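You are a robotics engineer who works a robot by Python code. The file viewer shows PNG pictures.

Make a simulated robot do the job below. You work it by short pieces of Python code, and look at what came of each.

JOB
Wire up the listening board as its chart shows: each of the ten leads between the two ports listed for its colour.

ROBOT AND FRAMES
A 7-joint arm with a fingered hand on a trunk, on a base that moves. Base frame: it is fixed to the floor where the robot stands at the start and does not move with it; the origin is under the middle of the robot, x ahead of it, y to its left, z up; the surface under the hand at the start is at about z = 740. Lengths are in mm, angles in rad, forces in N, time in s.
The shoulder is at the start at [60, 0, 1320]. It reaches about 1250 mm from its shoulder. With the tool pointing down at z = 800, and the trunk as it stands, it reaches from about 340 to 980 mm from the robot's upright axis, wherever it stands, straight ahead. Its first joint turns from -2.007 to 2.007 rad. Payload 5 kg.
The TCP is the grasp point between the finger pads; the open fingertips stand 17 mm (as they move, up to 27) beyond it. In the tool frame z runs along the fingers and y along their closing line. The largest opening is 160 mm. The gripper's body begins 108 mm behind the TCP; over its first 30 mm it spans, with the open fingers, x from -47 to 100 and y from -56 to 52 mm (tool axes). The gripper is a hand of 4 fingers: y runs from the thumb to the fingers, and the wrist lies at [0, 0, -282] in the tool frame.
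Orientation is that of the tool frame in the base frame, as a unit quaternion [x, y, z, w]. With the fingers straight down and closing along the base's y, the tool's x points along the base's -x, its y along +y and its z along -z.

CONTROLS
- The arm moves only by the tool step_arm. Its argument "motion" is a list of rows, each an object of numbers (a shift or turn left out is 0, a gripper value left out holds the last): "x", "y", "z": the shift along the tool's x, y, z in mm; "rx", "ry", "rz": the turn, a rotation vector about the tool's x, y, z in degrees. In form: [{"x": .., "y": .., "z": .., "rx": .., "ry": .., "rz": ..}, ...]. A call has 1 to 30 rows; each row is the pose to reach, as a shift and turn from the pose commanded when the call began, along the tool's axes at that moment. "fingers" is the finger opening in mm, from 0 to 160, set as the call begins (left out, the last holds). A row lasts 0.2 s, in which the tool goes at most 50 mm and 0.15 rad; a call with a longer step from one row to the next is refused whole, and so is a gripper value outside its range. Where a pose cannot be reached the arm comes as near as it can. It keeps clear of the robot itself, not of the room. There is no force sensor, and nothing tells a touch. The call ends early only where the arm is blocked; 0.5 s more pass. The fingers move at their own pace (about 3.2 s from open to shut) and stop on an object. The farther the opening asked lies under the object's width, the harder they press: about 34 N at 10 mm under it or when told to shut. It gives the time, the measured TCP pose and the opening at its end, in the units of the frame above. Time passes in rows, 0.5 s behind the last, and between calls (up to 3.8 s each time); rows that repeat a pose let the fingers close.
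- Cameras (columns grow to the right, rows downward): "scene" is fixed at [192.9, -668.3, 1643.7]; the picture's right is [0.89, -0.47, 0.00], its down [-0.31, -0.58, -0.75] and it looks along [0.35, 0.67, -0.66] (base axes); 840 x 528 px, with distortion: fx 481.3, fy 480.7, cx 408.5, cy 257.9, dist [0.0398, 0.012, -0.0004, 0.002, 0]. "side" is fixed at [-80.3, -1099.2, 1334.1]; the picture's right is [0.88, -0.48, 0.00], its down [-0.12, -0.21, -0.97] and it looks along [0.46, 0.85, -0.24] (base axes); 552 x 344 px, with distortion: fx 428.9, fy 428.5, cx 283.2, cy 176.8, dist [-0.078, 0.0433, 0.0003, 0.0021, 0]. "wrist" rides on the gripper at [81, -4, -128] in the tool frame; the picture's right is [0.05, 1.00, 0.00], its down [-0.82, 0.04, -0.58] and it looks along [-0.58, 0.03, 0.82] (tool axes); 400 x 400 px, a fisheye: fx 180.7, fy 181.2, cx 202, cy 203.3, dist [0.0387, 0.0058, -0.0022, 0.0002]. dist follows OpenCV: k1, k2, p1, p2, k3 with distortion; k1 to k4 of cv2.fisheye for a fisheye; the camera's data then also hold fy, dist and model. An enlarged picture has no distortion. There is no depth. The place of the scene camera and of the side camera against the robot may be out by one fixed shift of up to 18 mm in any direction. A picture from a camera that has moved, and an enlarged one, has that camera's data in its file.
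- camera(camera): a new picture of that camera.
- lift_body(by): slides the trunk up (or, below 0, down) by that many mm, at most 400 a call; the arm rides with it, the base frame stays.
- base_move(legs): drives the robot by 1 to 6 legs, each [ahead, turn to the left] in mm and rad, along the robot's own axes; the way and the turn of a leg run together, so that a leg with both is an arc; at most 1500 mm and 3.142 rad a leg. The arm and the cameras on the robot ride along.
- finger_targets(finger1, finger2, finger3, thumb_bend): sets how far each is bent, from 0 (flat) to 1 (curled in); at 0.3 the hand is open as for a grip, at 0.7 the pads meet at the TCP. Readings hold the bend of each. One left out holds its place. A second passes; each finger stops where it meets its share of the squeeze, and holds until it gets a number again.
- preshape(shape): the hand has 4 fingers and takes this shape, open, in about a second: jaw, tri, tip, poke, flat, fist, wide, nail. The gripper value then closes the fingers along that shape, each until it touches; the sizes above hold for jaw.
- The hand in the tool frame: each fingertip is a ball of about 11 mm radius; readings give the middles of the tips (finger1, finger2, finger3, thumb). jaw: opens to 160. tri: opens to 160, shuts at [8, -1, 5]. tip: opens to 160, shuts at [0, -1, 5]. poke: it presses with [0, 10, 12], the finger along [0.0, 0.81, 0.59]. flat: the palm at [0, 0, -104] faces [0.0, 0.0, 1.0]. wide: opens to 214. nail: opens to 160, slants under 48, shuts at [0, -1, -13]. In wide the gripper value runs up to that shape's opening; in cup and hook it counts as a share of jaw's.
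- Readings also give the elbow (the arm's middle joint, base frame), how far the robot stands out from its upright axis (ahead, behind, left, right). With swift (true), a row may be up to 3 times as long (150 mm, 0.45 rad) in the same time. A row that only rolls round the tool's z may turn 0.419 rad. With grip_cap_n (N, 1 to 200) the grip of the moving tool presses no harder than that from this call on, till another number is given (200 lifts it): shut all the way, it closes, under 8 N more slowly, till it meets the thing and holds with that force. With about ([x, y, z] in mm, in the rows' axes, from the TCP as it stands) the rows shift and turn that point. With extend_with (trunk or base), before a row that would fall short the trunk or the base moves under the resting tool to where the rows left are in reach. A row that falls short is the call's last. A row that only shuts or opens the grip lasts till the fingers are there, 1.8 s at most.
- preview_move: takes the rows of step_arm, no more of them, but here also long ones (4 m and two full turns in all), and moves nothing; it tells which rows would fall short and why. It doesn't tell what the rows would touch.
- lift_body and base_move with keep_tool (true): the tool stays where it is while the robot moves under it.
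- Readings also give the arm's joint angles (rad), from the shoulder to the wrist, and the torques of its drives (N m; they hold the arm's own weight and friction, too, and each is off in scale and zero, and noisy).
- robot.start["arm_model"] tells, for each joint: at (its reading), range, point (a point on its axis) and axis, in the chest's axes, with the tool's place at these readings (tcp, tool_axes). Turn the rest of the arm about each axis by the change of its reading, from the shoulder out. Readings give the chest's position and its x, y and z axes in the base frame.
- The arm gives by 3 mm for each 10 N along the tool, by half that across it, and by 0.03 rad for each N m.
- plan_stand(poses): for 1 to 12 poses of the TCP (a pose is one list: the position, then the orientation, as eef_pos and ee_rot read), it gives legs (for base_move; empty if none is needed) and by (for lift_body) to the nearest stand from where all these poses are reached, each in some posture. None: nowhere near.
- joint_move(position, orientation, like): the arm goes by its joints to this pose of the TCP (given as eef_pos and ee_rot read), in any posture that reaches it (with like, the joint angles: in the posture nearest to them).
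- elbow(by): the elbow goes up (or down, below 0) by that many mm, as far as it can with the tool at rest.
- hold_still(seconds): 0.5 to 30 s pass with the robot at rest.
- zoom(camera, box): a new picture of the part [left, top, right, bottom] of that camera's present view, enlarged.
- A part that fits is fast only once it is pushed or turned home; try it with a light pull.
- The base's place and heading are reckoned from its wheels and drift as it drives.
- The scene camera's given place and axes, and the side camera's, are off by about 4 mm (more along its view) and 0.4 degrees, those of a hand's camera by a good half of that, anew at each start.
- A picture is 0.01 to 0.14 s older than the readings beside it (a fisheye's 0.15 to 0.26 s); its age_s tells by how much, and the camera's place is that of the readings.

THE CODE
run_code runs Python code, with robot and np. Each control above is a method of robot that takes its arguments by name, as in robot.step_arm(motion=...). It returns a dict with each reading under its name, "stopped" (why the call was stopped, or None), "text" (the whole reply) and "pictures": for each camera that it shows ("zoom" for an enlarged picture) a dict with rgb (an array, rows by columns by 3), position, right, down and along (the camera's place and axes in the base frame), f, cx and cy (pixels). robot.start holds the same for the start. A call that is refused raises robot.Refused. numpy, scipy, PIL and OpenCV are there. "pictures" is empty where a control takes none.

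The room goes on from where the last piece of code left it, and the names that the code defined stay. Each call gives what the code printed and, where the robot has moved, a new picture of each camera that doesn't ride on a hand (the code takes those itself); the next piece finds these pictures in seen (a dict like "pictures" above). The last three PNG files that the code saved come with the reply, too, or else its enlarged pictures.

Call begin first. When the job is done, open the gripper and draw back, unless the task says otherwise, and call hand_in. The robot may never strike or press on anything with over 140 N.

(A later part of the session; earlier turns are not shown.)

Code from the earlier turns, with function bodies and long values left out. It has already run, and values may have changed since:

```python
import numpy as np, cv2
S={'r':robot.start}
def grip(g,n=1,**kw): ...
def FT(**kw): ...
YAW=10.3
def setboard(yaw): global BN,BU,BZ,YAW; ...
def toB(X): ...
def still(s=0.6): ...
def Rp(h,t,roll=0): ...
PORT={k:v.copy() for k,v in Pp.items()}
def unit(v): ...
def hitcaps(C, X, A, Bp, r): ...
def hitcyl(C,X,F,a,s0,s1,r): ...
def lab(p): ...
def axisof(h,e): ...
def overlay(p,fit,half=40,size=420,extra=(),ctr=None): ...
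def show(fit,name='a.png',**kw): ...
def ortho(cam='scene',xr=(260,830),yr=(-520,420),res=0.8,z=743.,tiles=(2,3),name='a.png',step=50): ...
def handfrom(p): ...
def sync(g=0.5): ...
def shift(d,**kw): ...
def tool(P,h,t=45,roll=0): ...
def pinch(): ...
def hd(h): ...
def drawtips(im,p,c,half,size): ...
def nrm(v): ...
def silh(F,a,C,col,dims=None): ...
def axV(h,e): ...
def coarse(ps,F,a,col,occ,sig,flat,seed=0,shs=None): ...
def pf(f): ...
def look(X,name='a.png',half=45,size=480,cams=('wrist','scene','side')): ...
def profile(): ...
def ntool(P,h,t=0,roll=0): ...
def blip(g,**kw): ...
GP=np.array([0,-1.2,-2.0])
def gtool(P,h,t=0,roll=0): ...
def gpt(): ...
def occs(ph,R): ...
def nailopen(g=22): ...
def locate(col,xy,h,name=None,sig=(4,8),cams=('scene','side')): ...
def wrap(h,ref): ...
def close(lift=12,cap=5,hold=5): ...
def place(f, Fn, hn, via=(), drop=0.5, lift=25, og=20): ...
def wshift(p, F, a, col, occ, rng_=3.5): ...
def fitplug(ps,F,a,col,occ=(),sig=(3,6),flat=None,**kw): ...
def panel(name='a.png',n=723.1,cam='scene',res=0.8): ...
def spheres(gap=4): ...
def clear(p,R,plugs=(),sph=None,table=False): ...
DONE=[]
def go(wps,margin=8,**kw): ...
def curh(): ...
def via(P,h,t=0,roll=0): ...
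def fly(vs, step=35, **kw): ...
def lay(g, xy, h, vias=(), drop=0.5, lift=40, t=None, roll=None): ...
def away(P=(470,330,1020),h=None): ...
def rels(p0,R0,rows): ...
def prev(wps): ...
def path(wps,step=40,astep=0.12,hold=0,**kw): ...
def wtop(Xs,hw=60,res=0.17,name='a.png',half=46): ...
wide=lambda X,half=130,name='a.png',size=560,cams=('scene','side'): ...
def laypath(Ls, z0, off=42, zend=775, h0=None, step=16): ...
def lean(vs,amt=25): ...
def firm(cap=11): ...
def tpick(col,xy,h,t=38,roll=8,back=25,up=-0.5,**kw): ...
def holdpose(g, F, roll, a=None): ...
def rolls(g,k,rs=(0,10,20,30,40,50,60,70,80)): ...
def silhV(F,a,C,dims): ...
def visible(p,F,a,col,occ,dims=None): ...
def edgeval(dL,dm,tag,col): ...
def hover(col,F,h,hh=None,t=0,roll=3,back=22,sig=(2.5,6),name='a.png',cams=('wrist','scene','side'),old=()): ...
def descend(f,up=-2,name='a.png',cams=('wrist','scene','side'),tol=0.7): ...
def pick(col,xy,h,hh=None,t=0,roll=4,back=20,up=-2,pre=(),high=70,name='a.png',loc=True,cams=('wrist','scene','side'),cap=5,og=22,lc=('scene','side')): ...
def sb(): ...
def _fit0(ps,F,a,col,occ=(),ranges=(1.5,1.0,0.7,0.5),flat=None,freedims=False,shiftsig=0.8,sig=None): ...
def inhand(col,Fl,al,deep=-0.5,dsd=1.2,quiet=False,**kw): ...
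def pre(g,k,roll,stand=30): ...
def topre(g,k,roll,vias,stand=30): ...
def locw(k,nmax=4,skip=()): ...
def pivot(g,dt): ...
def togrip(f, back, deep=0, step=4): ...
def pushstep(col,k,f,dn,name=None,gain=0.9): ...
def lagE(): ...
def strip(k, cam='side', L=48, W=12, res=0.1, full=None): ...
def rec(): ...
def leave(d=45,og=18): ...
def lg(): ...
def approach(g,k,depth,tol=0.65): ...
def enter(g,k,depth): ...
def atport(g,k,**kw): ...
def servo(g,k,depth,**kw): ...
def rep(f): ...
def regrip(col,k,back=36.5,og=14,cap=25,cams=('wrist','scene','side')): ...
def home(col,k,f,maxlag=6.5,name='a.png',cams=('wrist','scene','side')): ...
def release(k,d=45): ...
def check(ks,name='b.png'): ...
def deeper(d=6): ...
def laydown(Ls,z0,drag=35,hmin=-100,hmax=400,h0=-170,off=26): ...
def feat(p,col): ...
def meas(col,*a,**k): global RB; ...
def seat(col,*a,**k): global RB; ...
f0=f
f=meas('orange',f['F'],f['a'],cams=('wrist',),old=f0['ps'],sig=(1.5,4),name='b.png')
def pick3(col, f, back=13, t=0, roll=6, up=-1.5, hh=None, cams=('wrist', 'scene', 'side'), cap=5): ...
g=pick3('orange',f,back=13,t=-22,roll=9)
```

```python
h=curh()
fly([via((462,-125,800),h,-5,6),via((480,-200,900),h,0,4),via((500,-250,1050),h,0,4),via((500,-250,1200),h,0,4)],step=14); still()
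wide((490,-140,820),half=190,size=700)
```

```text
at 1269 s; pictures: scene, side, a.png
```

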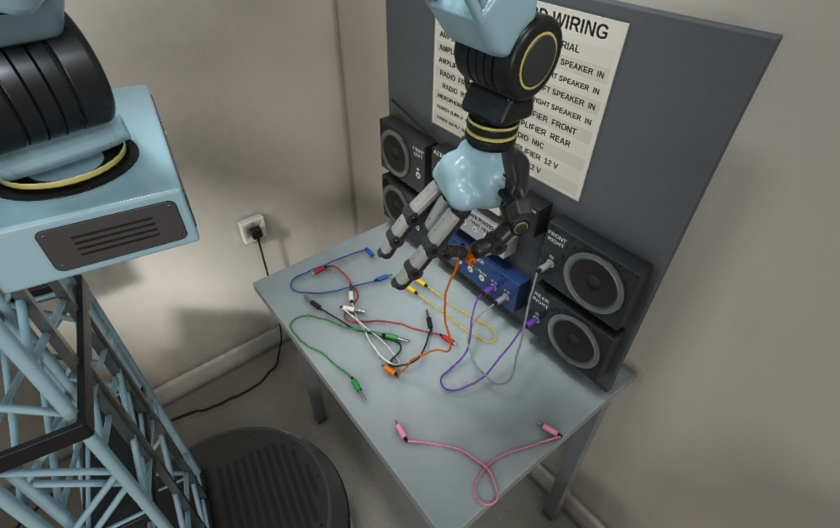

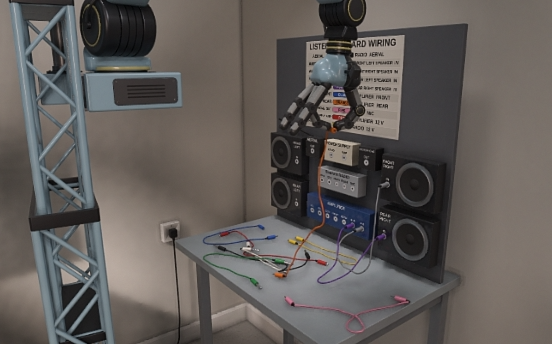

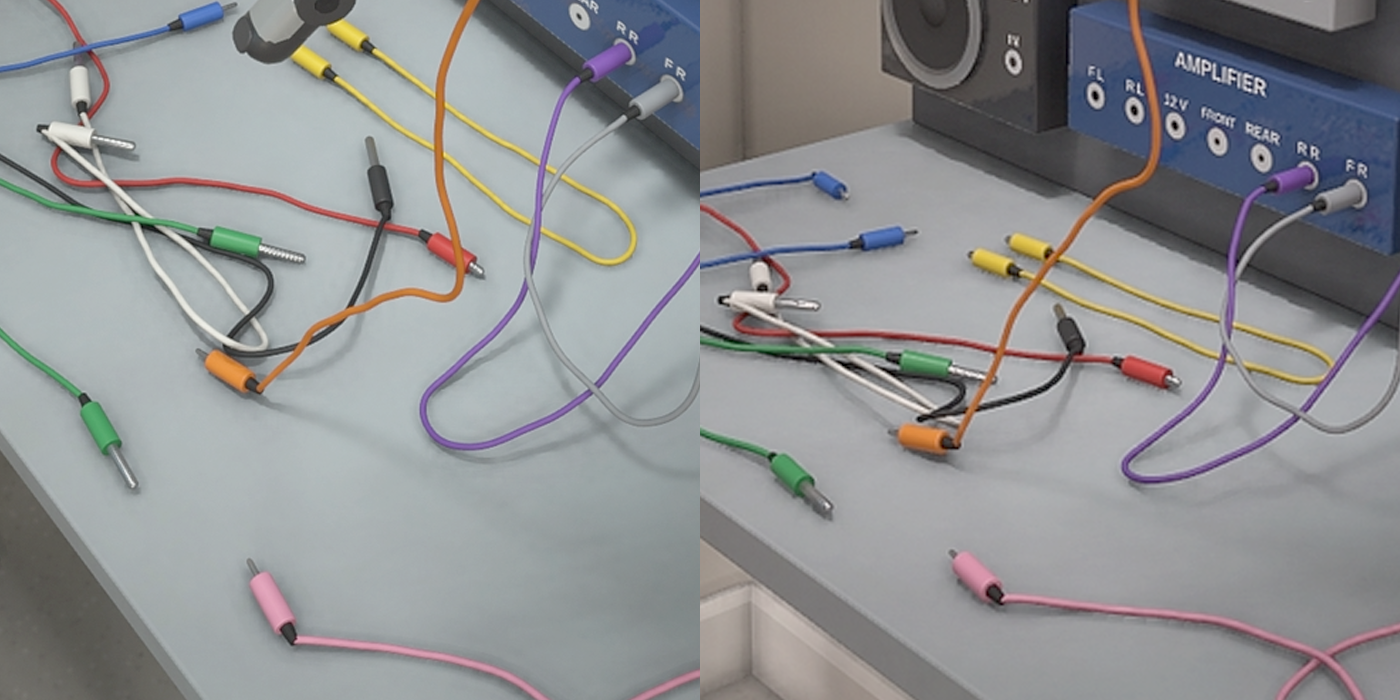

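```python
h=curh()
fly([via((480,-200,1270),h,0,4),via((480,-230,1325),h,0,4),via((540,-305,1325),h,0,4),via((660,-310,1320),h,0,4)],step=12); still(3)
P0=gpt(); look(P0*[1,1,0]+[0,25,790],'a.png',half=80,size=450,cams=('scene','side')); print(h)
```

```text
-101.83116669887315
at 1281 s; pictures: scene, side, a.png
```

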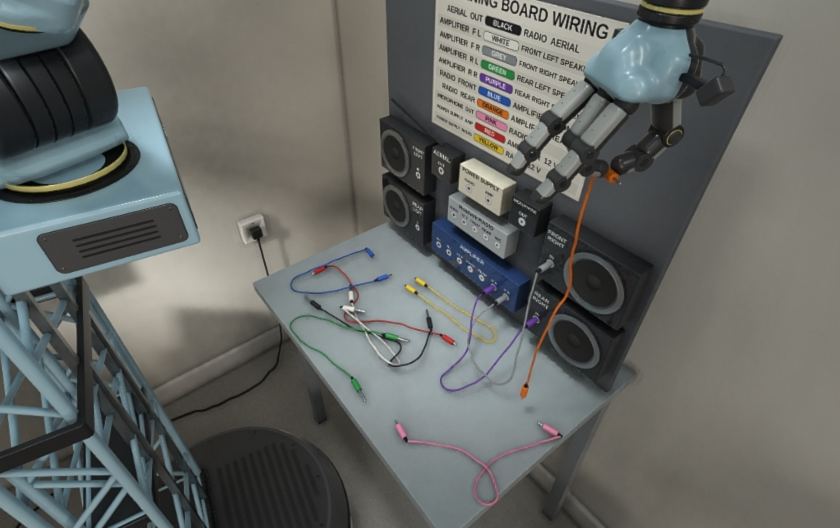

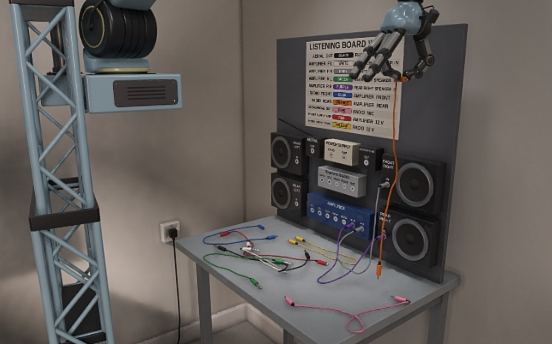

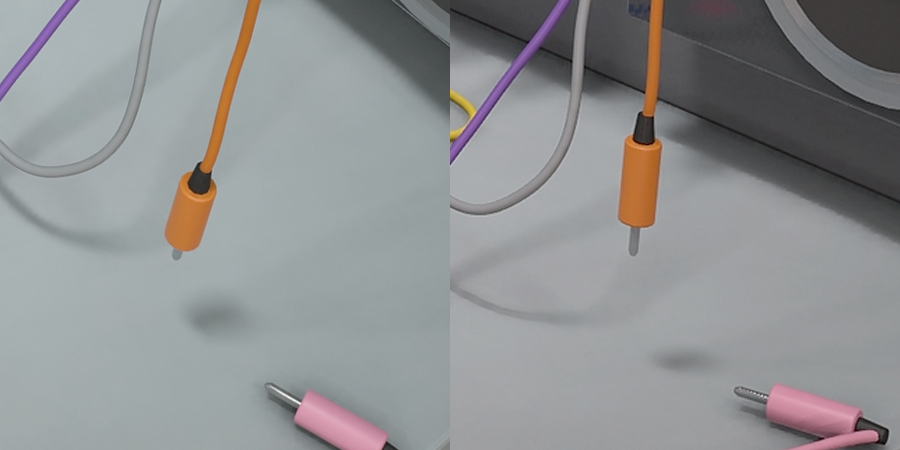

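```python
h=curh()
fly([via((665,-305,1278),h,0,4)],step=10); still(0.8)
vs=[via((605,-305,1270),h,0,4),via((555,-305,1252),h,0,4),via((505,-305,1217),h,0,4),via((445,-300,1150),h-20,0,4),via((395,-270,1070),h-40,0,4),via((375,-215,980),h-70,0,4)]
fly(lean(vs),step=15); still()
wide((540,-260,790),half=220,size=650)
```

```text
at 1293 s; pictures: scene, side, a.png
```

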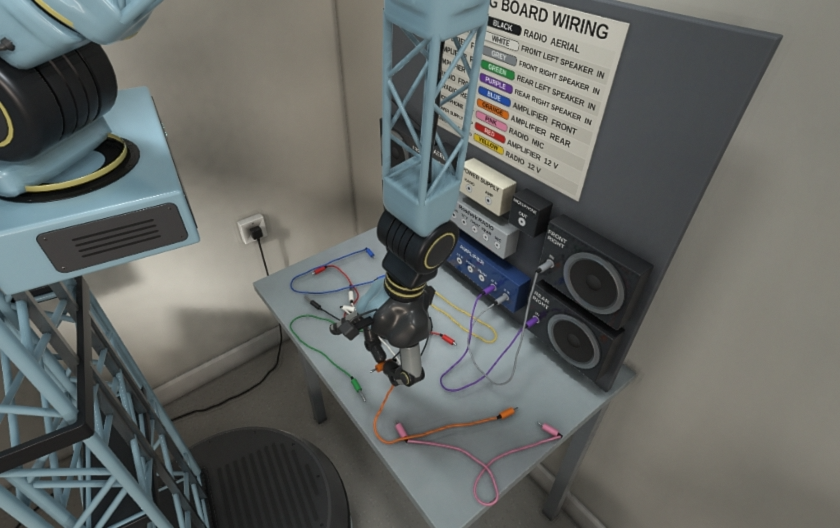

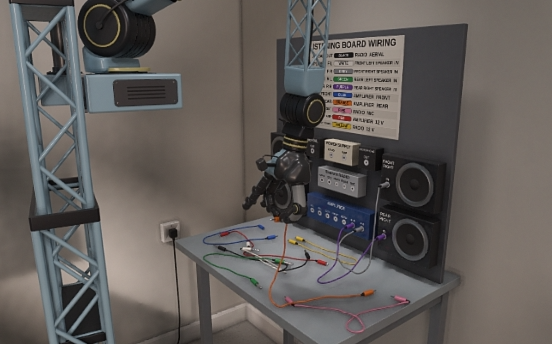

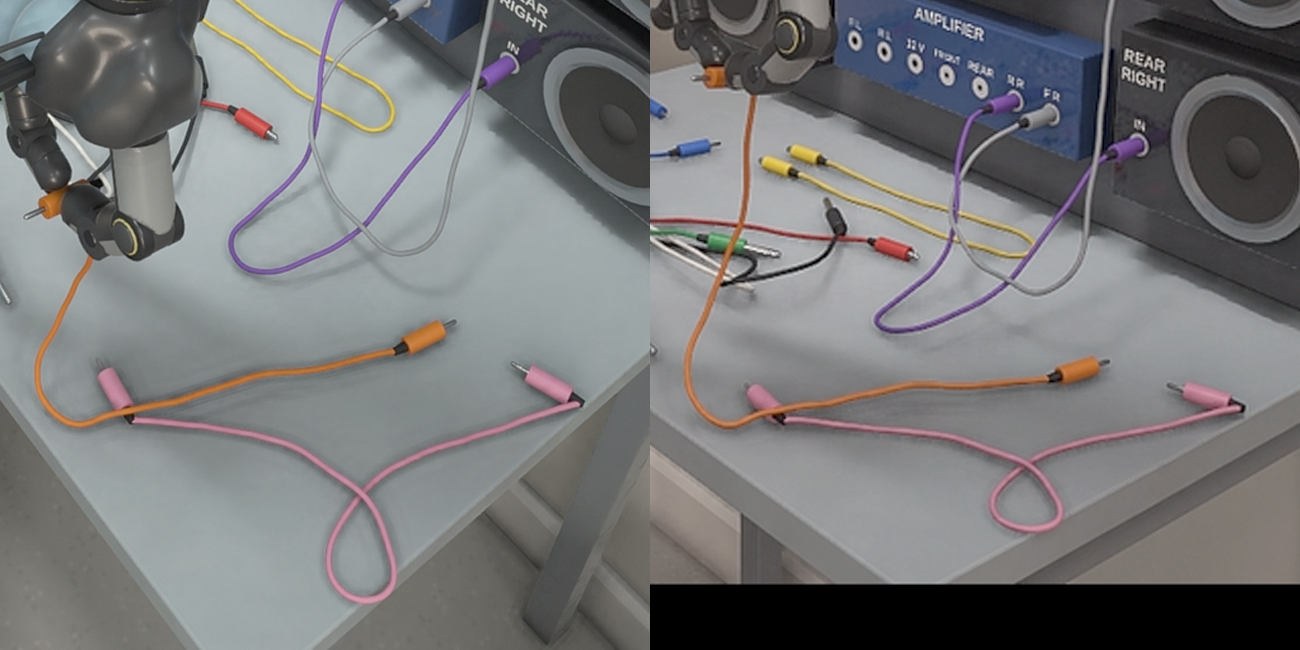

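```python
g['hh']=g['ph']=curh()
fly([via((400,-180,930),-90,0,4),via((440,-160,850),-10,0,4)],step=15)
lay(g,(490,-160),-10,drop=0.5)
fly([via((470,-60,900),-10,10,4),via((460,200,1020),-10,10,0)]); still(); sync(1)
ortho(xr=(300,830),yr=(-480,200),res=0.8,tiles=(2,2),name='a.png'); print(S['r']['elbow'])
```

```text
[312.1, 317.6, 1737.0]
at 1310 s; pictures: scene, side, a.png
```

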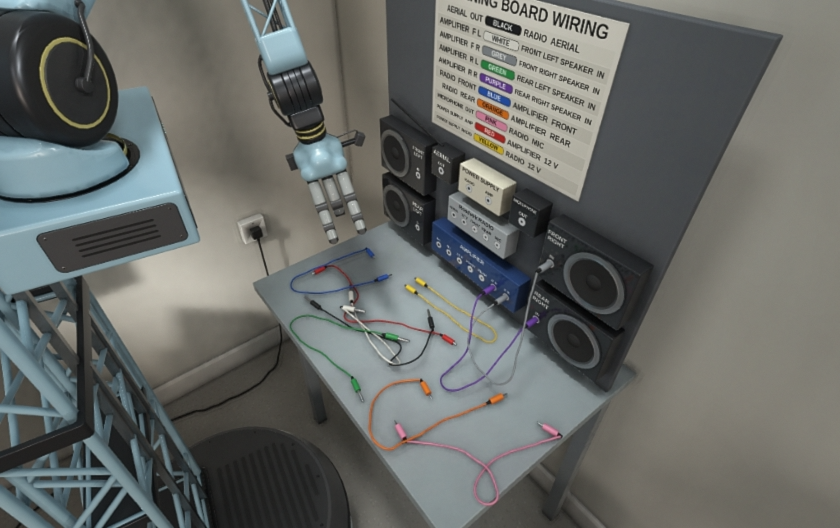

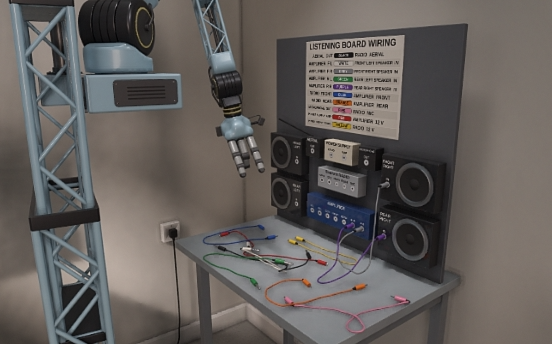

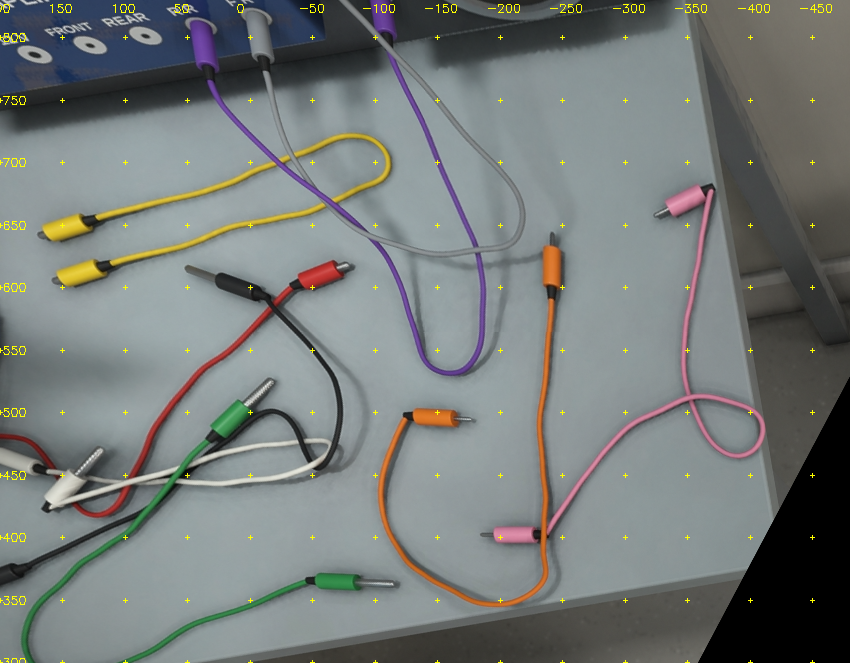

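```python
k='aR'; col='orange'
g=tpick(col,(494,-164),-93,back=24.5,roll=10,t=39,og=20,pre=[via((470,-60,920),-70,30,8)])
rolls(g,k,(50,60,65,70,75,80,85,90))
```

```text
orange F [ 494.6 -165.4  746.1] h -93.2 e 0.0 q ['58/80', '62/76'] sh [] sd [0.1 0.2 0.1 0.3 0.2]
orange F [ 494.6 -165.4  746.1] h -93.1 e -0.0 q ['73/85', '56/80', '61/76'] sh [-1.2  0.6  0.1] sd [0.1 0.2 0.1 0.2 0.2]
descend  [-0.7 -0.  -1.4] 69/85 [ 0.7 -0.6  0.8] 70/85 [ 0.3 -0.5  0.5] 68/85
t 1328.3 [0.1, 0.74, 0.11, 0.59] [[116, -8], [12, -13], [116, -8], [-16, -14]]
inhand: back 25.4 deep -0.4 lat -0.1 tilt 41.7 yaw 2.7 q 51/56 48/62 57/64 F [ 493.  -166.2  753.6]
t 1332.1 [0.0, 0.74, 0.03, 0.59] [[126, -16], [12, -13], [123, -14], [-16, -14]]
inhand: back 25.3 deep -0.4 lat -0.1 tilt 41.6 yaw 3.1 q 52/56 48/62 53/64 F [ 492.9 -166.   753.6]
50: -4.2 f1 | -4.2 f1 | vis [16, 58]
60: -5.1 f1 | -5.1 f1 | vis [33, 59]
65: -5.1 f1 | -5.1 f1 | vis [60, 59]
70: -5.1 f1 | -5.1 f1 | vis [62, 60]
75: -5.1 f1 | -5.1 f1 | vis [63, 61]
80: -5.1 f1 | -5.1 f1 | vis [63, 61]
85: -5.1 f1 | -5.1 f1 | vis [64, 61]
90: -5.1 f1 | -5.1 f1 | vis [64, 61]
at 1333 s; pictures: scene, side, a.png
```

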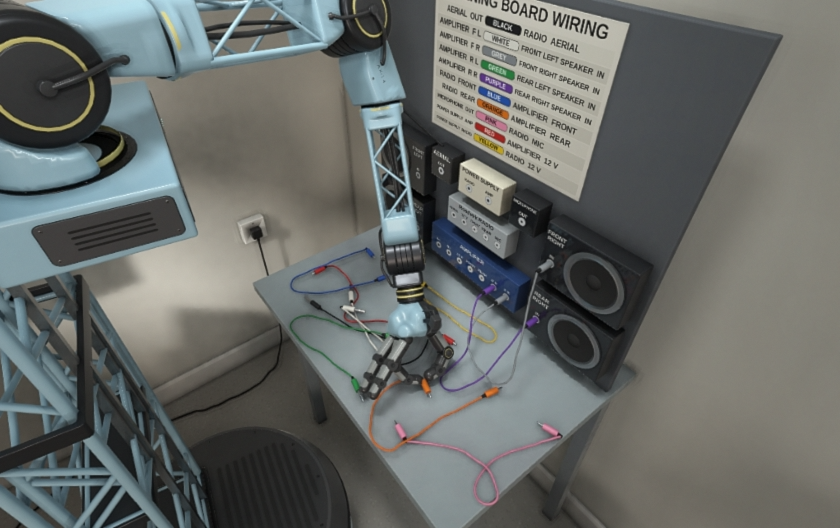

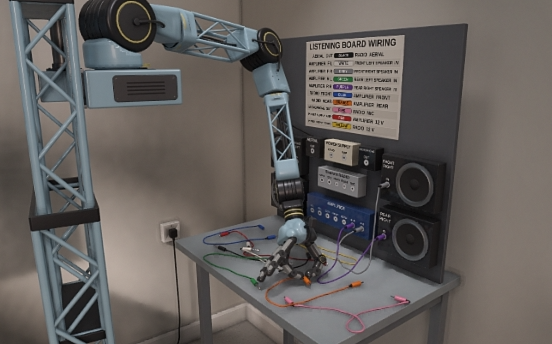

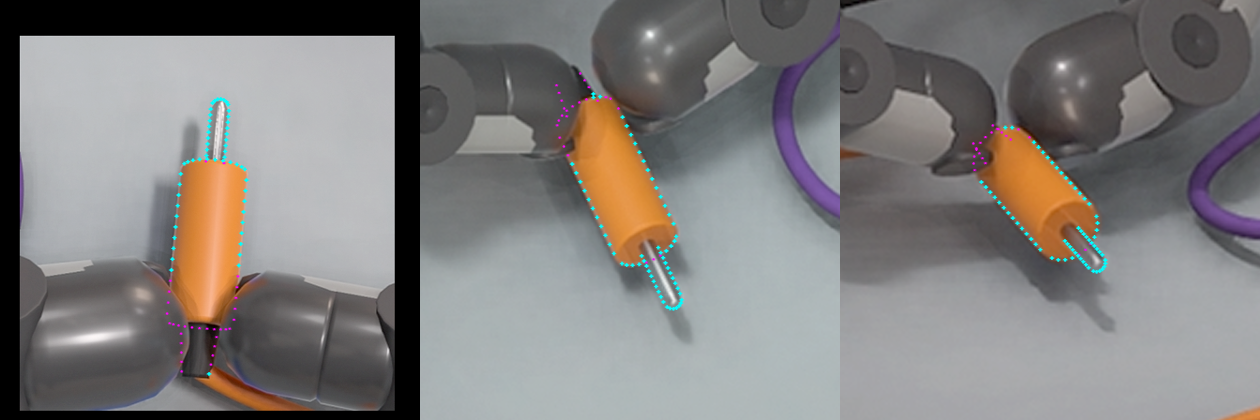

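```python
T=g['tilt']
topre(g,k,65,[via((490,-130,800),-70,T,20),via((500,-70,865),-20,T,55),via((570,-25,865),YAW,T,65)],stand=22)
print(S['r']['elbow'],S['r']['joint angles'])
g=atport(g,k,sig=(1.5,5)); rolls(g,k,(35,40,45,50,65))
```

```text
[379.0, 366.6, 1333.7] [-0.899, 1.733, -0.461, 1.794, 1.21, -0.833, 0.805]
tip [-21.4   0.6  -3.2] front [-35.4   0.6  -3.3] dir u 0.2 z 0.5 | back 25.5 deep -0.8 lat -0.2 tilt 41.3 yaw 3.4 q 44/58 47/59 42/50 ['aR', 'aF', 'a12', 'rMic', 0.02]
35: 7.3 f1 | 7.3 f1 | vis [13, 51]
40: 4.8 f1 | 4.8 f1 | vis [14, 56]
45: 0.1 f1 | 0.1 f1 | vis [9, 57]
50: -4.9 f1 | -4.9 f1 | vis [17, 58]
65: -5.8 f1 | -5.8 f1 | vis [62, 60]
at 1341 s; pictures: scene, side, a.png
```

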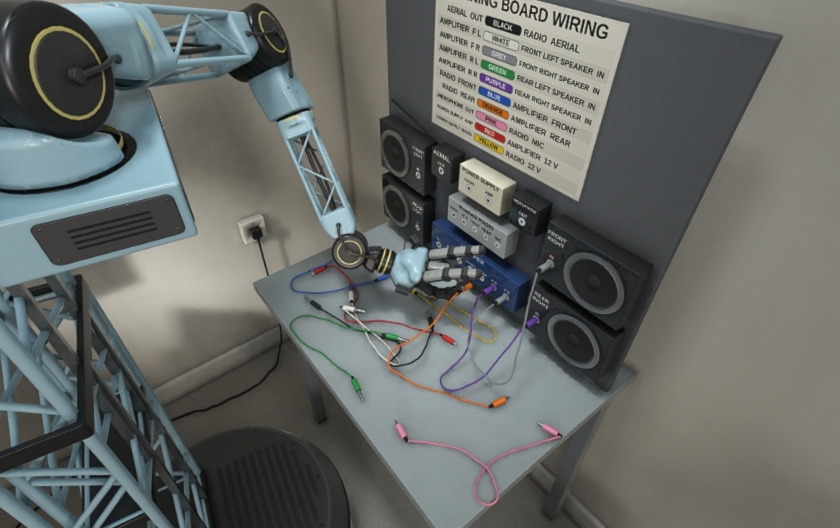

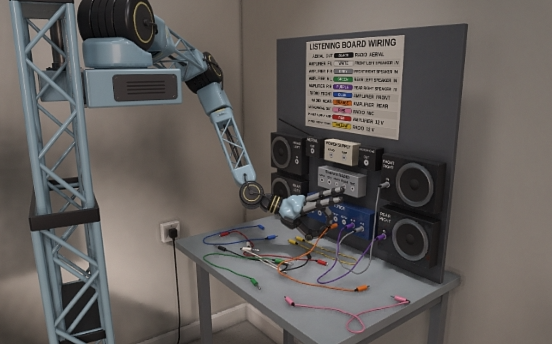

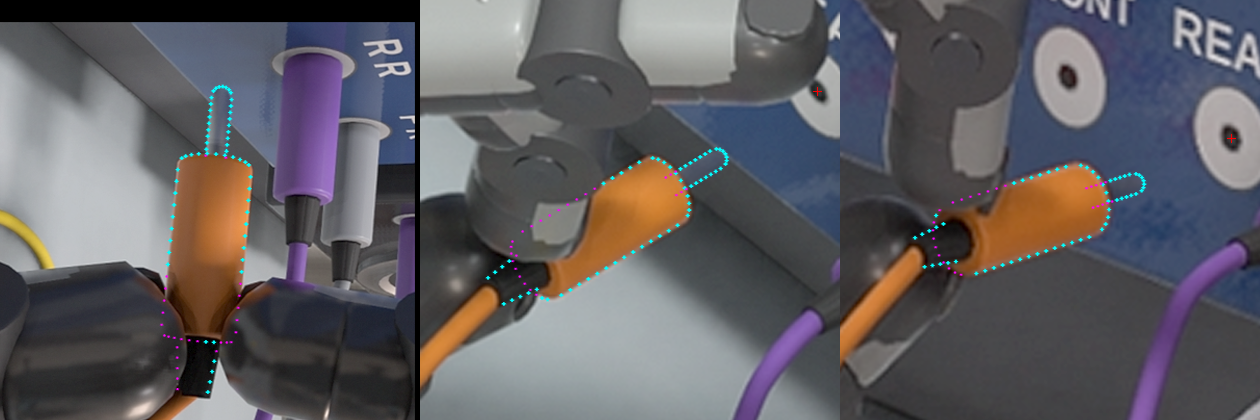

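```python
g=approach(g,k,5,tol=0.45)
```

```text
tip [-4.  -1.  -0.5] front [-18.   -1.1  -0.5] dir u 0.3 z 0.2 | back 25.4 deep -1.0 lat -0.1 tilt 41.1 yaw 3.5 q 46/56 51/61 43/58 ['aF', 'a12', 'rR', 'rMic', 0.06]
tip [-2.3 -1.   0.3] front [-16.3  -1.    0.3] dir u -0.2 z -0.1 | back 25.4 deep -0.9 lat -0.1 tilt 41.2 yaw 3.5 q 49/56 51/58 45/58 ['aF', 'a12', 'rR', 'rMic', 0.06]
tip [-1.6 -0.1  0.2] front [-15.6   0.    0.2] dir u -0.4 z 0.0 | back 25.4 deep -0.9 lat -0.1 tilt 41.2 yaw 3.7 q 43/56 55/62 43/61 ['aF', 'a12', 'rR', 0.03]
lag [-1.6 -1.2 -1. ]
tip [3.1 0.  0.3] front [-10.8  -0.1   0.1] dir u 0.6 z 0.7 | back 25.3 deep -0.8 lat -0.2 tilt 40.1 yaw 3.9 q 36/46 43/47 39/48 ['aF', 'a12', 'rR', 0.02]
at 1348 s; pictures: scene, side, a.png
```

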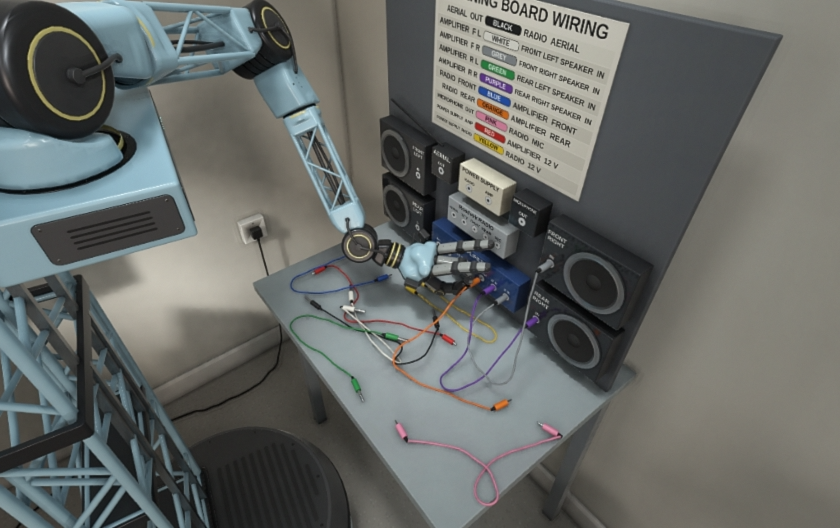

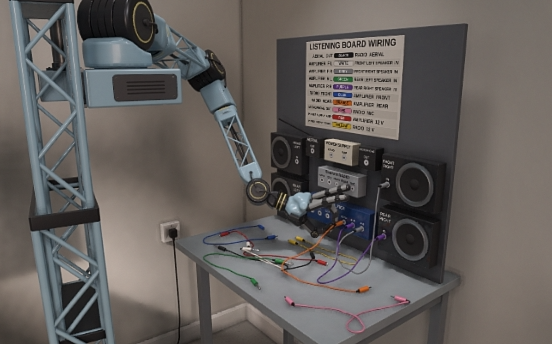

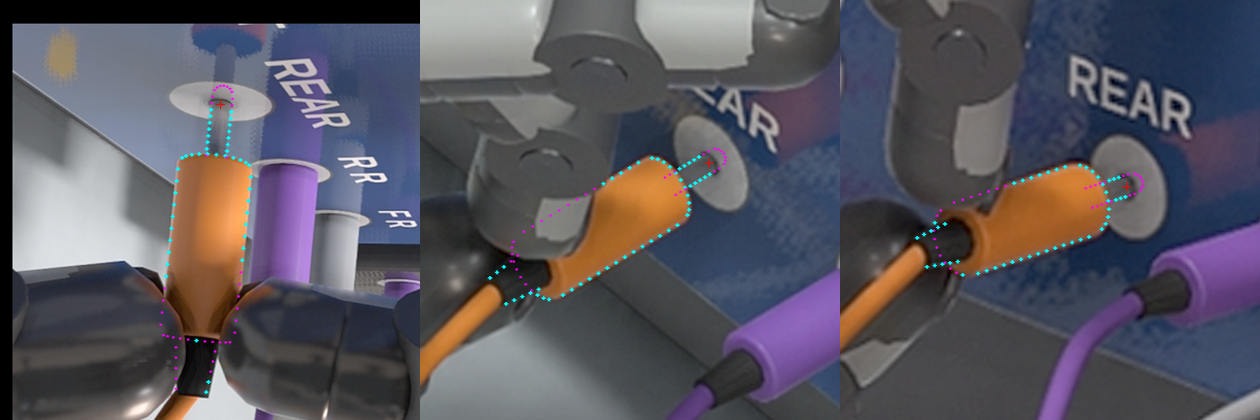

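```python
grip(0,2,grip_cap_n=30); FT(finger1=0,finger3=0); still(); sb()
f=seat(col,k,name=None); rep(f)
for i in range(2):
    shift(BN*1.7,step=2); still(); f=seat(col,k,name='a.png'); rep(f); print(clear(*f['hand'],DONE))
```

```text
t 1350.1 [0.02, 0.74, 0.05, 0.6] [[125, -16], [12, -13], [121, -12], [-16, -13]]
seat: gap0 10.2 front [-10.5  -0.1  -0. ] dir 1.7 0.0 41/45 39/43 38/48 grip [-36.1   0.5   0.2]
   back 25.7 lag [-1.7 -1.2 -1. ] dT [-0.9 -0.3 -0.5 -0.1 -0.1 -0.4  0.1]
seat: gap0 9.2 front [-9.3 -0.1  0. ] dir 2.0 0.3 42/44 39/44 35/45 grip [-34.8  -0.2  -0.1]
   back 25.5 lag [-2.3 -2.  -0.4] dT [-0.6 -0.7 -1.8 -1.1 -0.3 -0.7 -0. ]
(np.float64(3.266813720196751), 'f1')
seat: gap0 7.2 front [-7.2  0.  -0. ] dir 1.6 0.2 38/41 37/41 36/42 grip [-32.8   0.6   0.1]
   back 25.6 lag [-2.4 -0.9 -0.7] dT [-0.2 -1.8 -0.8 -1.2 -0.2 -0.4  0. ]
(np.float64(1.1008034914382279), 'f1')
at 1352 s; pictures: scene, side, a.png
```

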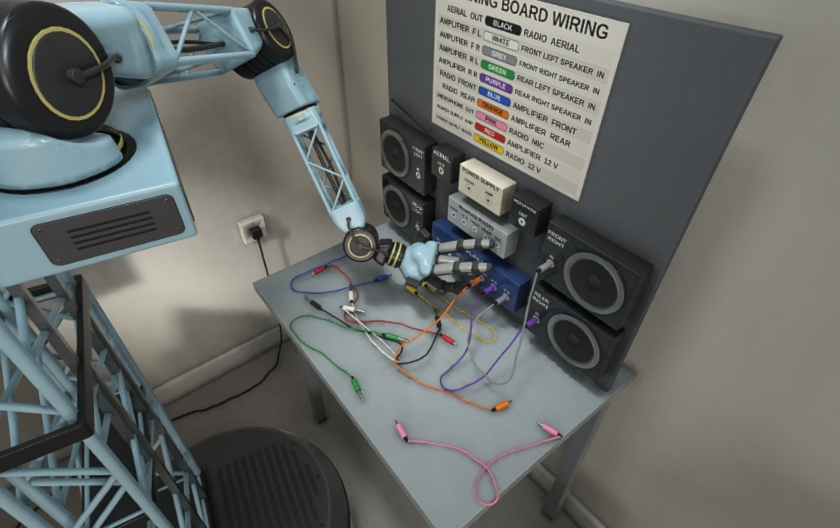

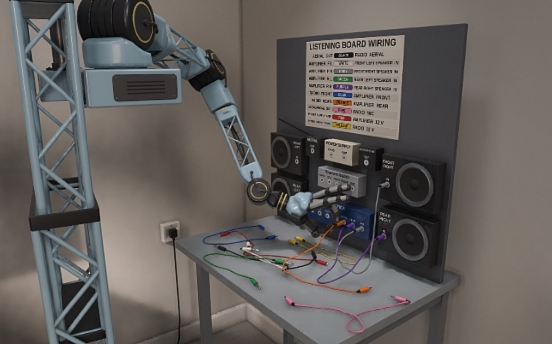

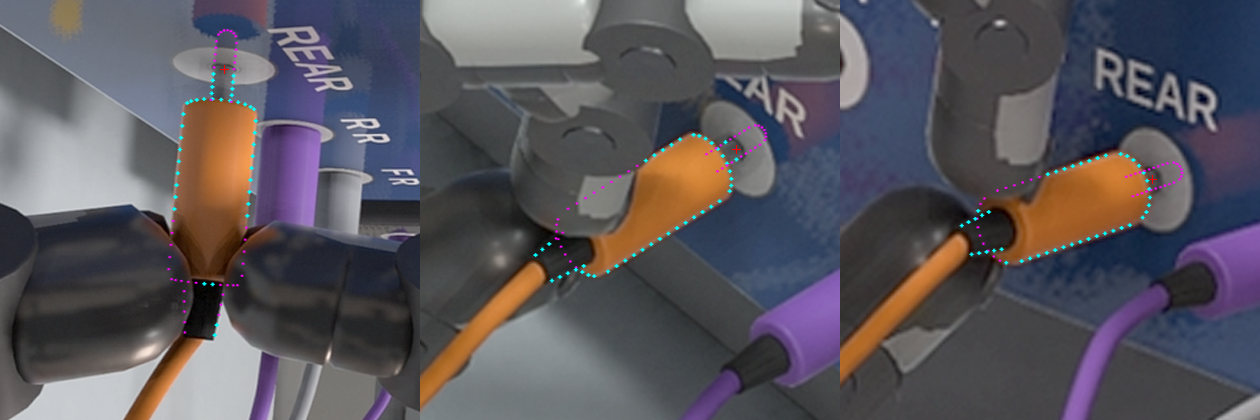

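```python
def regrip(col,k,back=36.5,og=17,cap=25,cams=('wrist','scene','side'),tr=None):
    l=lg()-S['l0']
    if l[0]<-1.5: shift(BN*(l[0]+1.2),step=2)
    grip(0,1,grip_cap_n=4); grip(og,1,grip_cap_n=200); still(); f=seat(col,k,name=None,cams=cams)
    for i in range(3):
        ph,R=f['hand']; ax=unit(f['a']+BN); Tg=PORT[k]+BN*f['Fb'][0]-ax*back-R.apply([0,-0.4,0]); d=Tg-(ph+R.apply(GP))
        if i and np.abs(d).max()<0.7: break
        if i==0:
            t,r=S['tr'] if tr is None else tr; t=max(t,38); S['tr']=(t,r); path([gtool(gpt()+d,YAW,t,r)],step=3,astep=0.03)
        else: shift(d*0.8,step=4)
        still(); f=seat(col,k,name=None,cams=cams)
    S['l0']=lg(); S['T0']=np.array(S['r']['joint torques'])
    grip(0,2,grip_cap_n=6); grip(0,1,grip_cap_n=cap); FT(finger1=0,finger3=0); still(); sb(); f=seat(col,k,name='a.png',cams=cams); rep(f); return f
f=regrip(col,k); print(clear(*f['hand'],DONE))
```

```text
seat: gap0 7.5 front [-7.3 -0.4 -0.4] dir 2.8 2.5 57/62 42/45 43/51 grip [-33.    0.9   0.3]
seat: gap0 6.8 front [-7.2 -0.4 -0.4] dir 2.6 2.5 50/63 32/34 43/51 grip [-43.9  -1.8  -0.5]
seat: gap0 8.0 front [-7.4 -0.6 -0.3] dir 2.5 2.4 52/65 33/35 44/52 grip [-43.5  -0.9  -0.5]
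t 1362.5 [0.01, 0.75, 0.0, 0.85] [[126, -17], [8, -11], [126, -16], [-13, -13]]
seat: gap0 7.0 front [-7.  -0.7 -0.4] dir 4.3 2.7 44/46 47/48 41/46 grip [-44.    0.2  -0.4]
   back 36.9 lag [ 0.4  1.  -0.1] dT [ 0.5 -0.8 -1.3 -1.8 -0.2 -0.3 -0.1]
(np.float64(20.23489484415677), 'f1')
at 1362 s; pictures: scene, side, a.png
```

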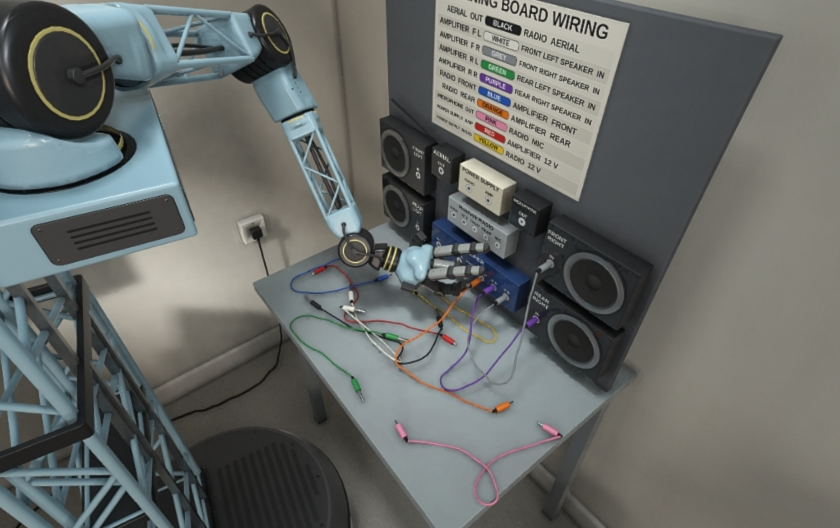

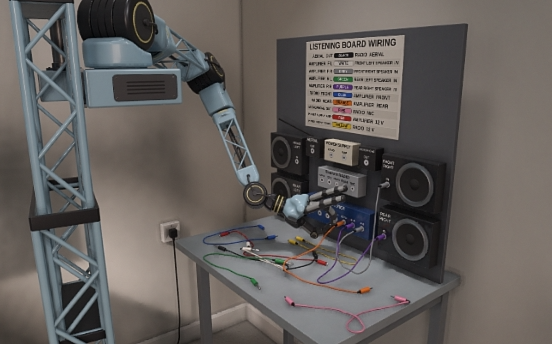

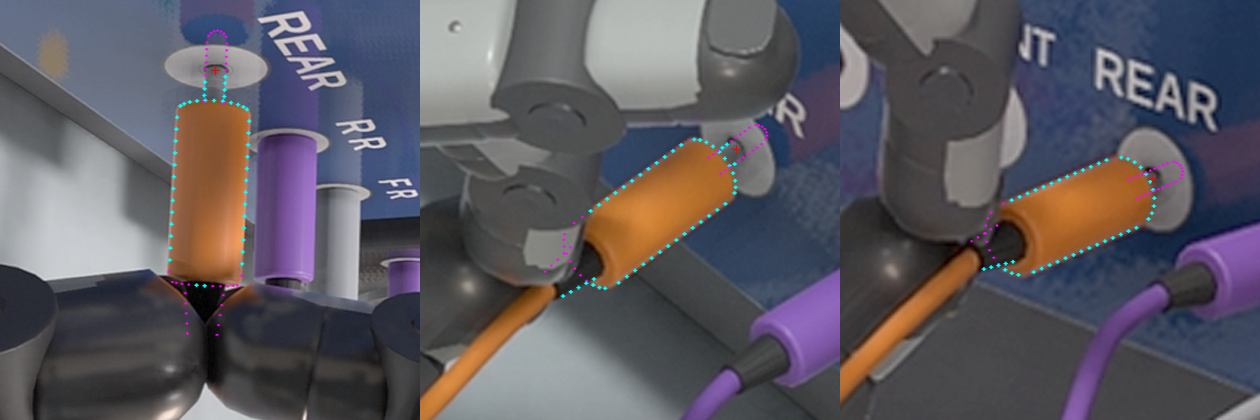

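```python
def straighten(col,k,f,n=2,cams=('wrist','scene','side')):
    for i in range(n):
        b0=f['Fb'][0]-f['G'][0]; e=toB(f['F']-f['a']*b0-PORT[k])
        if np.hypot(*e[1:])<1.0: break
        shift(-0.85*(BU*e[1]+BZ*e[2]),step=2); still(); f=seat(col,k,name=None,cams=cams)
    return f
f=straighten(col,k,f); f=home(col,k,f,maxlag=6)
```

```text
seat: gap0 6.8 front [-7.   0.   0.3] dir 0.4 -0.8 42/42 45/45 42/48 grip [-44.    3.    2.5]
seat: gap0 5.5 front [-5.7  0.   0.2] dir 0.6 -0.7 40/40 43/43 43/47 grip [-42.4   2.3   2.2]
   back 36.7 lag [-2.4  0.5  1.1] dT [-0.1 -3.1 -1.9 -2.6 -0.2 -0.8 -0. ]
seat: gap0 4.5 front [-4.8  0.   0.2] dir 0.7 -1.0 40/40 41/41 42/46 grip [-41.4   1.8   2.2]
   back 36.5 lag [-4.   0.4  0.4] dT [-0.6 -4.3 -3.7 -3.7 -0.6 -1.2 -0.1]
seat: gap0 3.5 front [-3.6 -0.   0. ] dir 0.9 0.0 37/37 41/41 44/46 grip [-40.2   1.8   1.4]
   back 36.6 lag [-5.2  0.3  0.8] dT [-0.8 -5.6 -4.6 -6.8 -1.3 -1.8 -0.1]
seat: gap0 1.0 front [-0.3  0.1  0.1] dir 0.4 0.2 26/26 30/30 30/35 grip [-36.8   2.3   1.4]
   back 36.5 lag [-4.2  0.4  0.9] dT [-0.3 -4.5 -4.4 -5.3 -1.  -1.4 -0. ]
seat: gap0 1.0 front [0.3 0.  0. ] dir 0.6 0.4 27/27 32/32 33/36 grip [-37.1   2.3   1.1]
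   back 37.5 lag [-6.   0.6 -0.6] dT [-1.2 -5.8 -4.2 -6.2 -1.2 -1.4 -0.1]
seat: gap0 1.0 front [0.5 0.1 0. ] dir 0.8 0.2 27/27 31/31 32/35 grip [-37.    2.2   1.2]
   back 37.4 lag [-7.9  0.5 -0.5] dT [-0.4 -7.  -7.  -8.8 -1.8 -2.2 -0.1]
at 1372 s; pictures: scene, side, a.png, b.png
```

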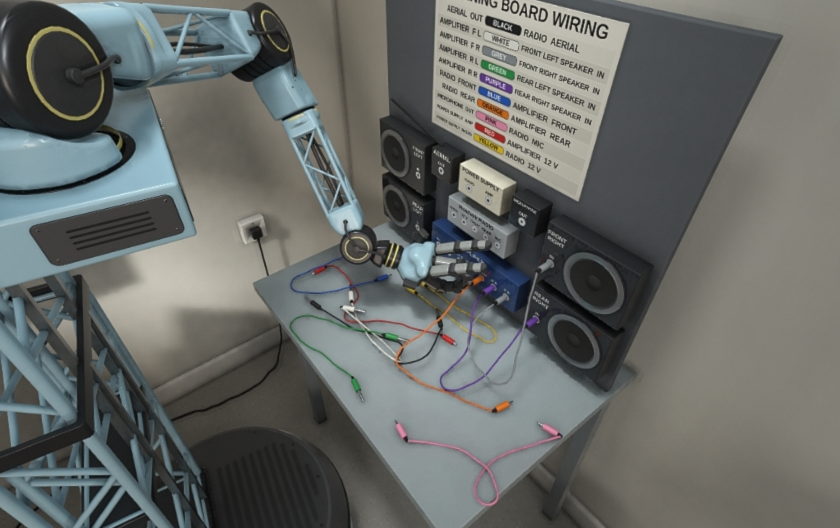

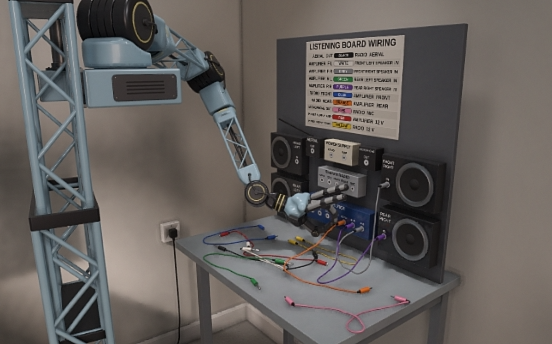

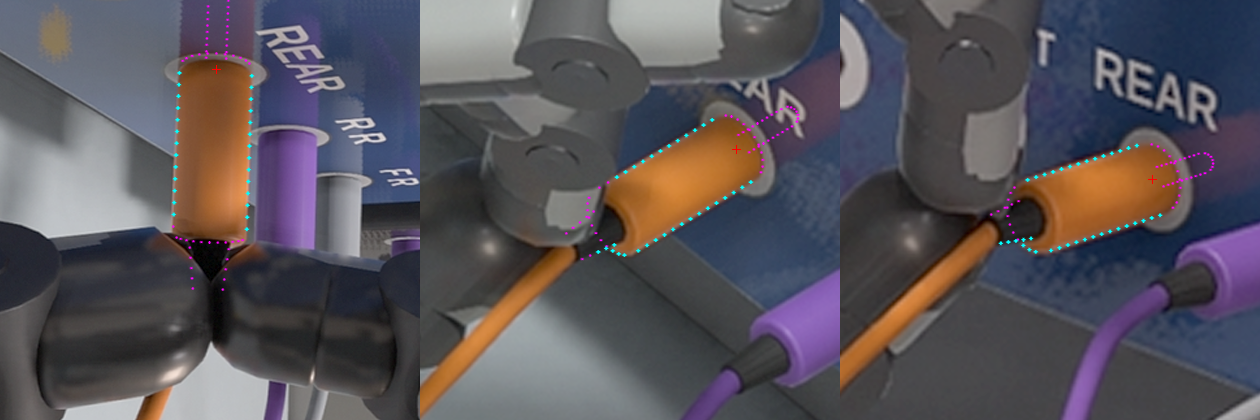

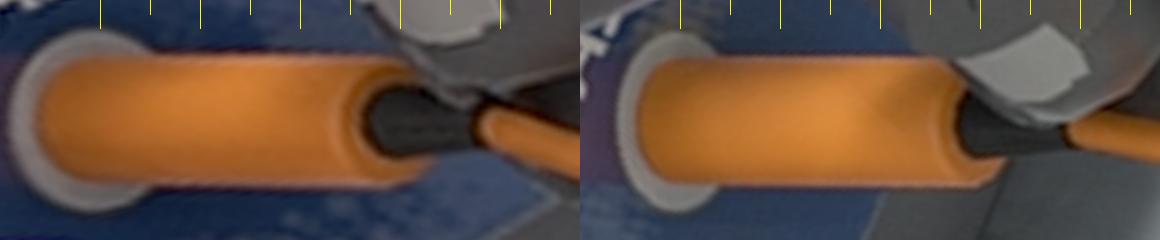

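```python
release(k); p=gpt(); fly([via(p+[-60,20,90],YAW,25,50),via((450,330,1020),0,10,0)],step=30); still(); sync(1)
check(DONE); ortho(name='a.png'); print(S['r']['elbow'])
```

```text
[359.2, 259.7, 1760.6]
at 1384 s; pictures: scene, side, b.png, a.png
```

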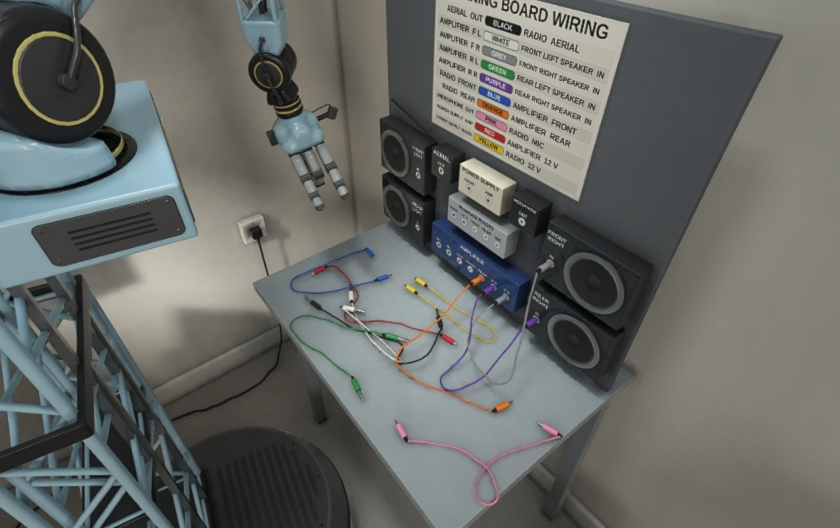

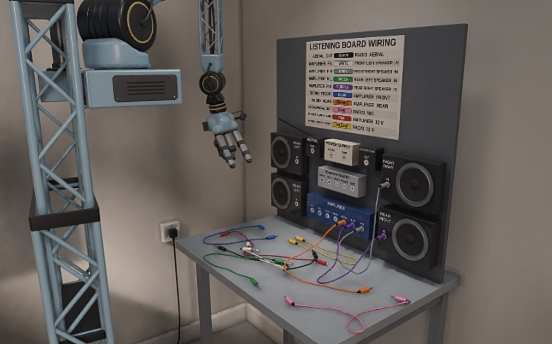

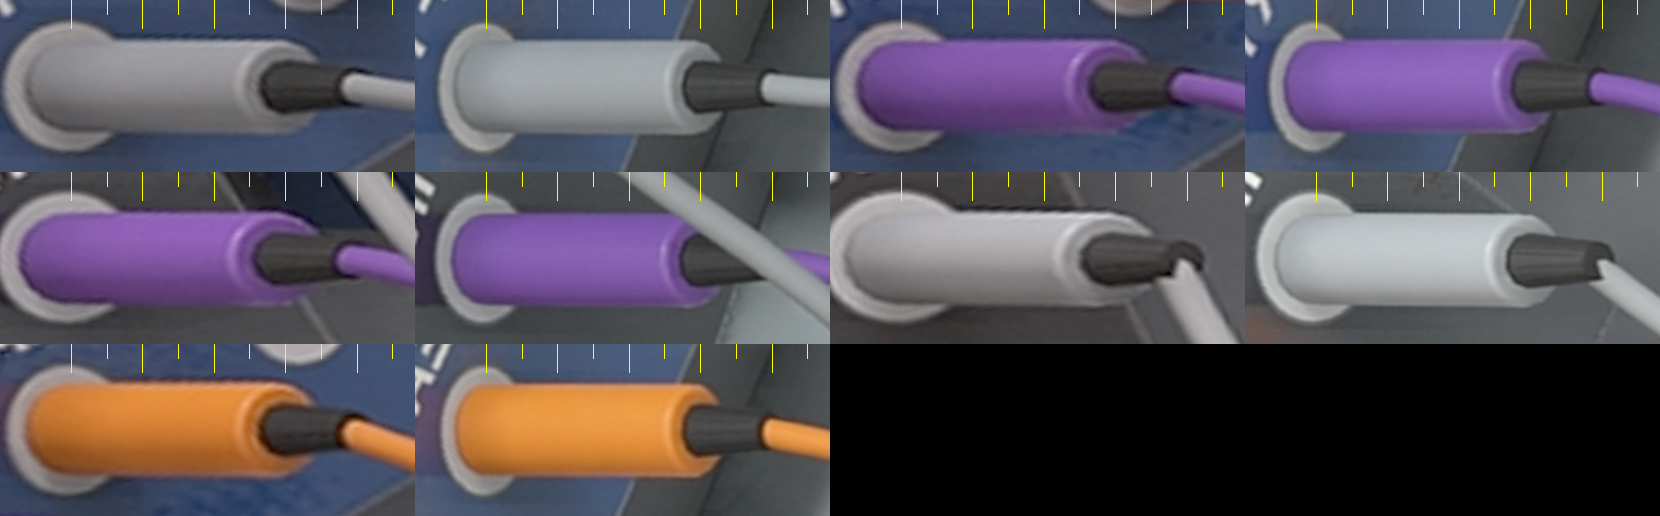

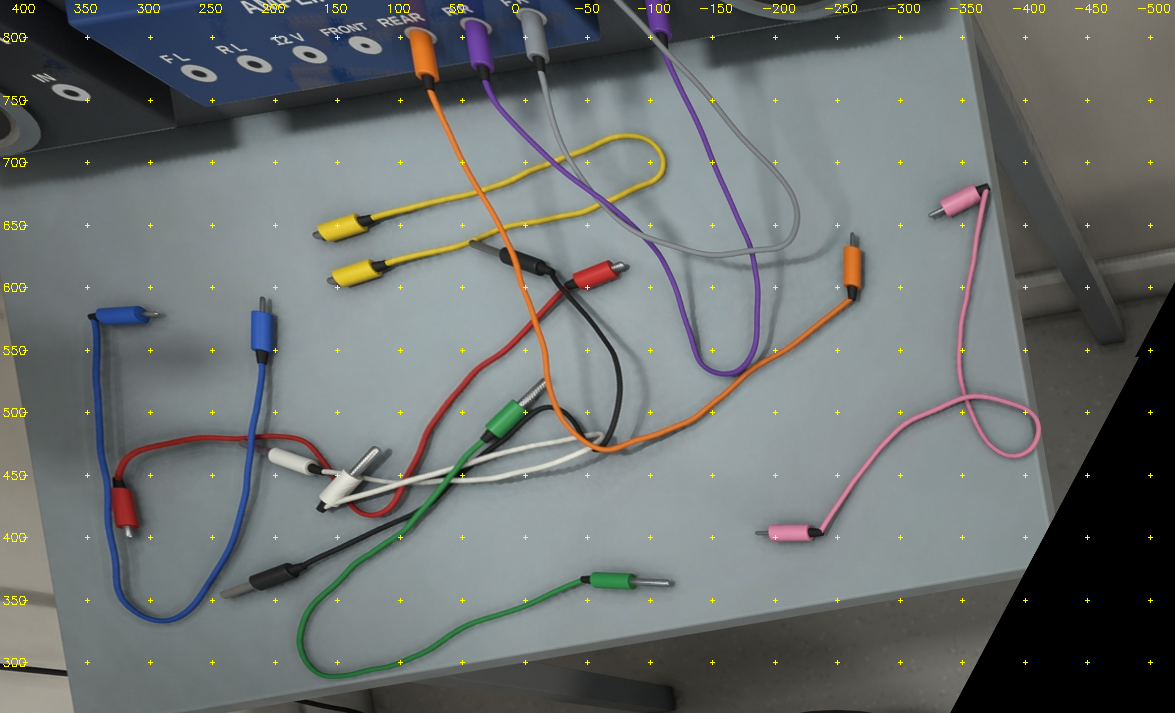

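```python
k='aF'; col='blue'
g=tpick(col,(578,210),0,back=25,roll=8,t=39,pre=[via((520,215,900),0,35,8)])
rolls(g,k,(40,50,60,65,70))
```

```text
blue F [578.1 207.5 746.1] h -0.8 e -0.0 q ['58/80', '64/78'] sh [] sd [0.2 0.2 0.1 0.5 0.2]
blue F [578.  207.5 746.1] h -0.4 e -0.0 q ['77/82', '55/80', '72/78'] sh [ 0.5 -0.8  0.3] sd [0.2 0.2 0.1 0.2 0.2]
descend  [ 0.8  0.6 -0.4] 75/85 [ 0.3 -0.1  0.7] 72/85 [ 0.3 -0.1  0.6] 72/85
t 1396.0 [0.1, 0.74, 0.1, 0.59] [[115, -8], [11, -11], [117, -8], [-17, -14]]
inhand: back 25.2 deep -0.1 lat -0.6 tilt 38.1 yaw 0.6 q 47/60 13/13 38/38 F [578.3 206.6 757.8]
t 1399.1 [0.0, 0.74, 0.0, 0.59] [[127, -17], [11, -11], [126, -16], [-17, -14]]
inhand: back 25.2 deep -0.1 lat -0.6 tilt 38.0 yaw 0.5 q 50/60 14/15 38/38 F [578.2 206.6 757.8]
40: -1.3 f1 | -1.3 f1 | vis [16, 55]
50: -1.3 f1 | -1.3 f1 | vis [14, 57]
60: -1.3 f1 | -1.3 f1 | vis [45, 57]
65: -1.3 f1 | -1.3 f1 | vis [60, 58]
70: -1.3 f1 | -1.3 f1 | vis [61, 57]
at 1400 s; pictures: scene, side, a.png
```

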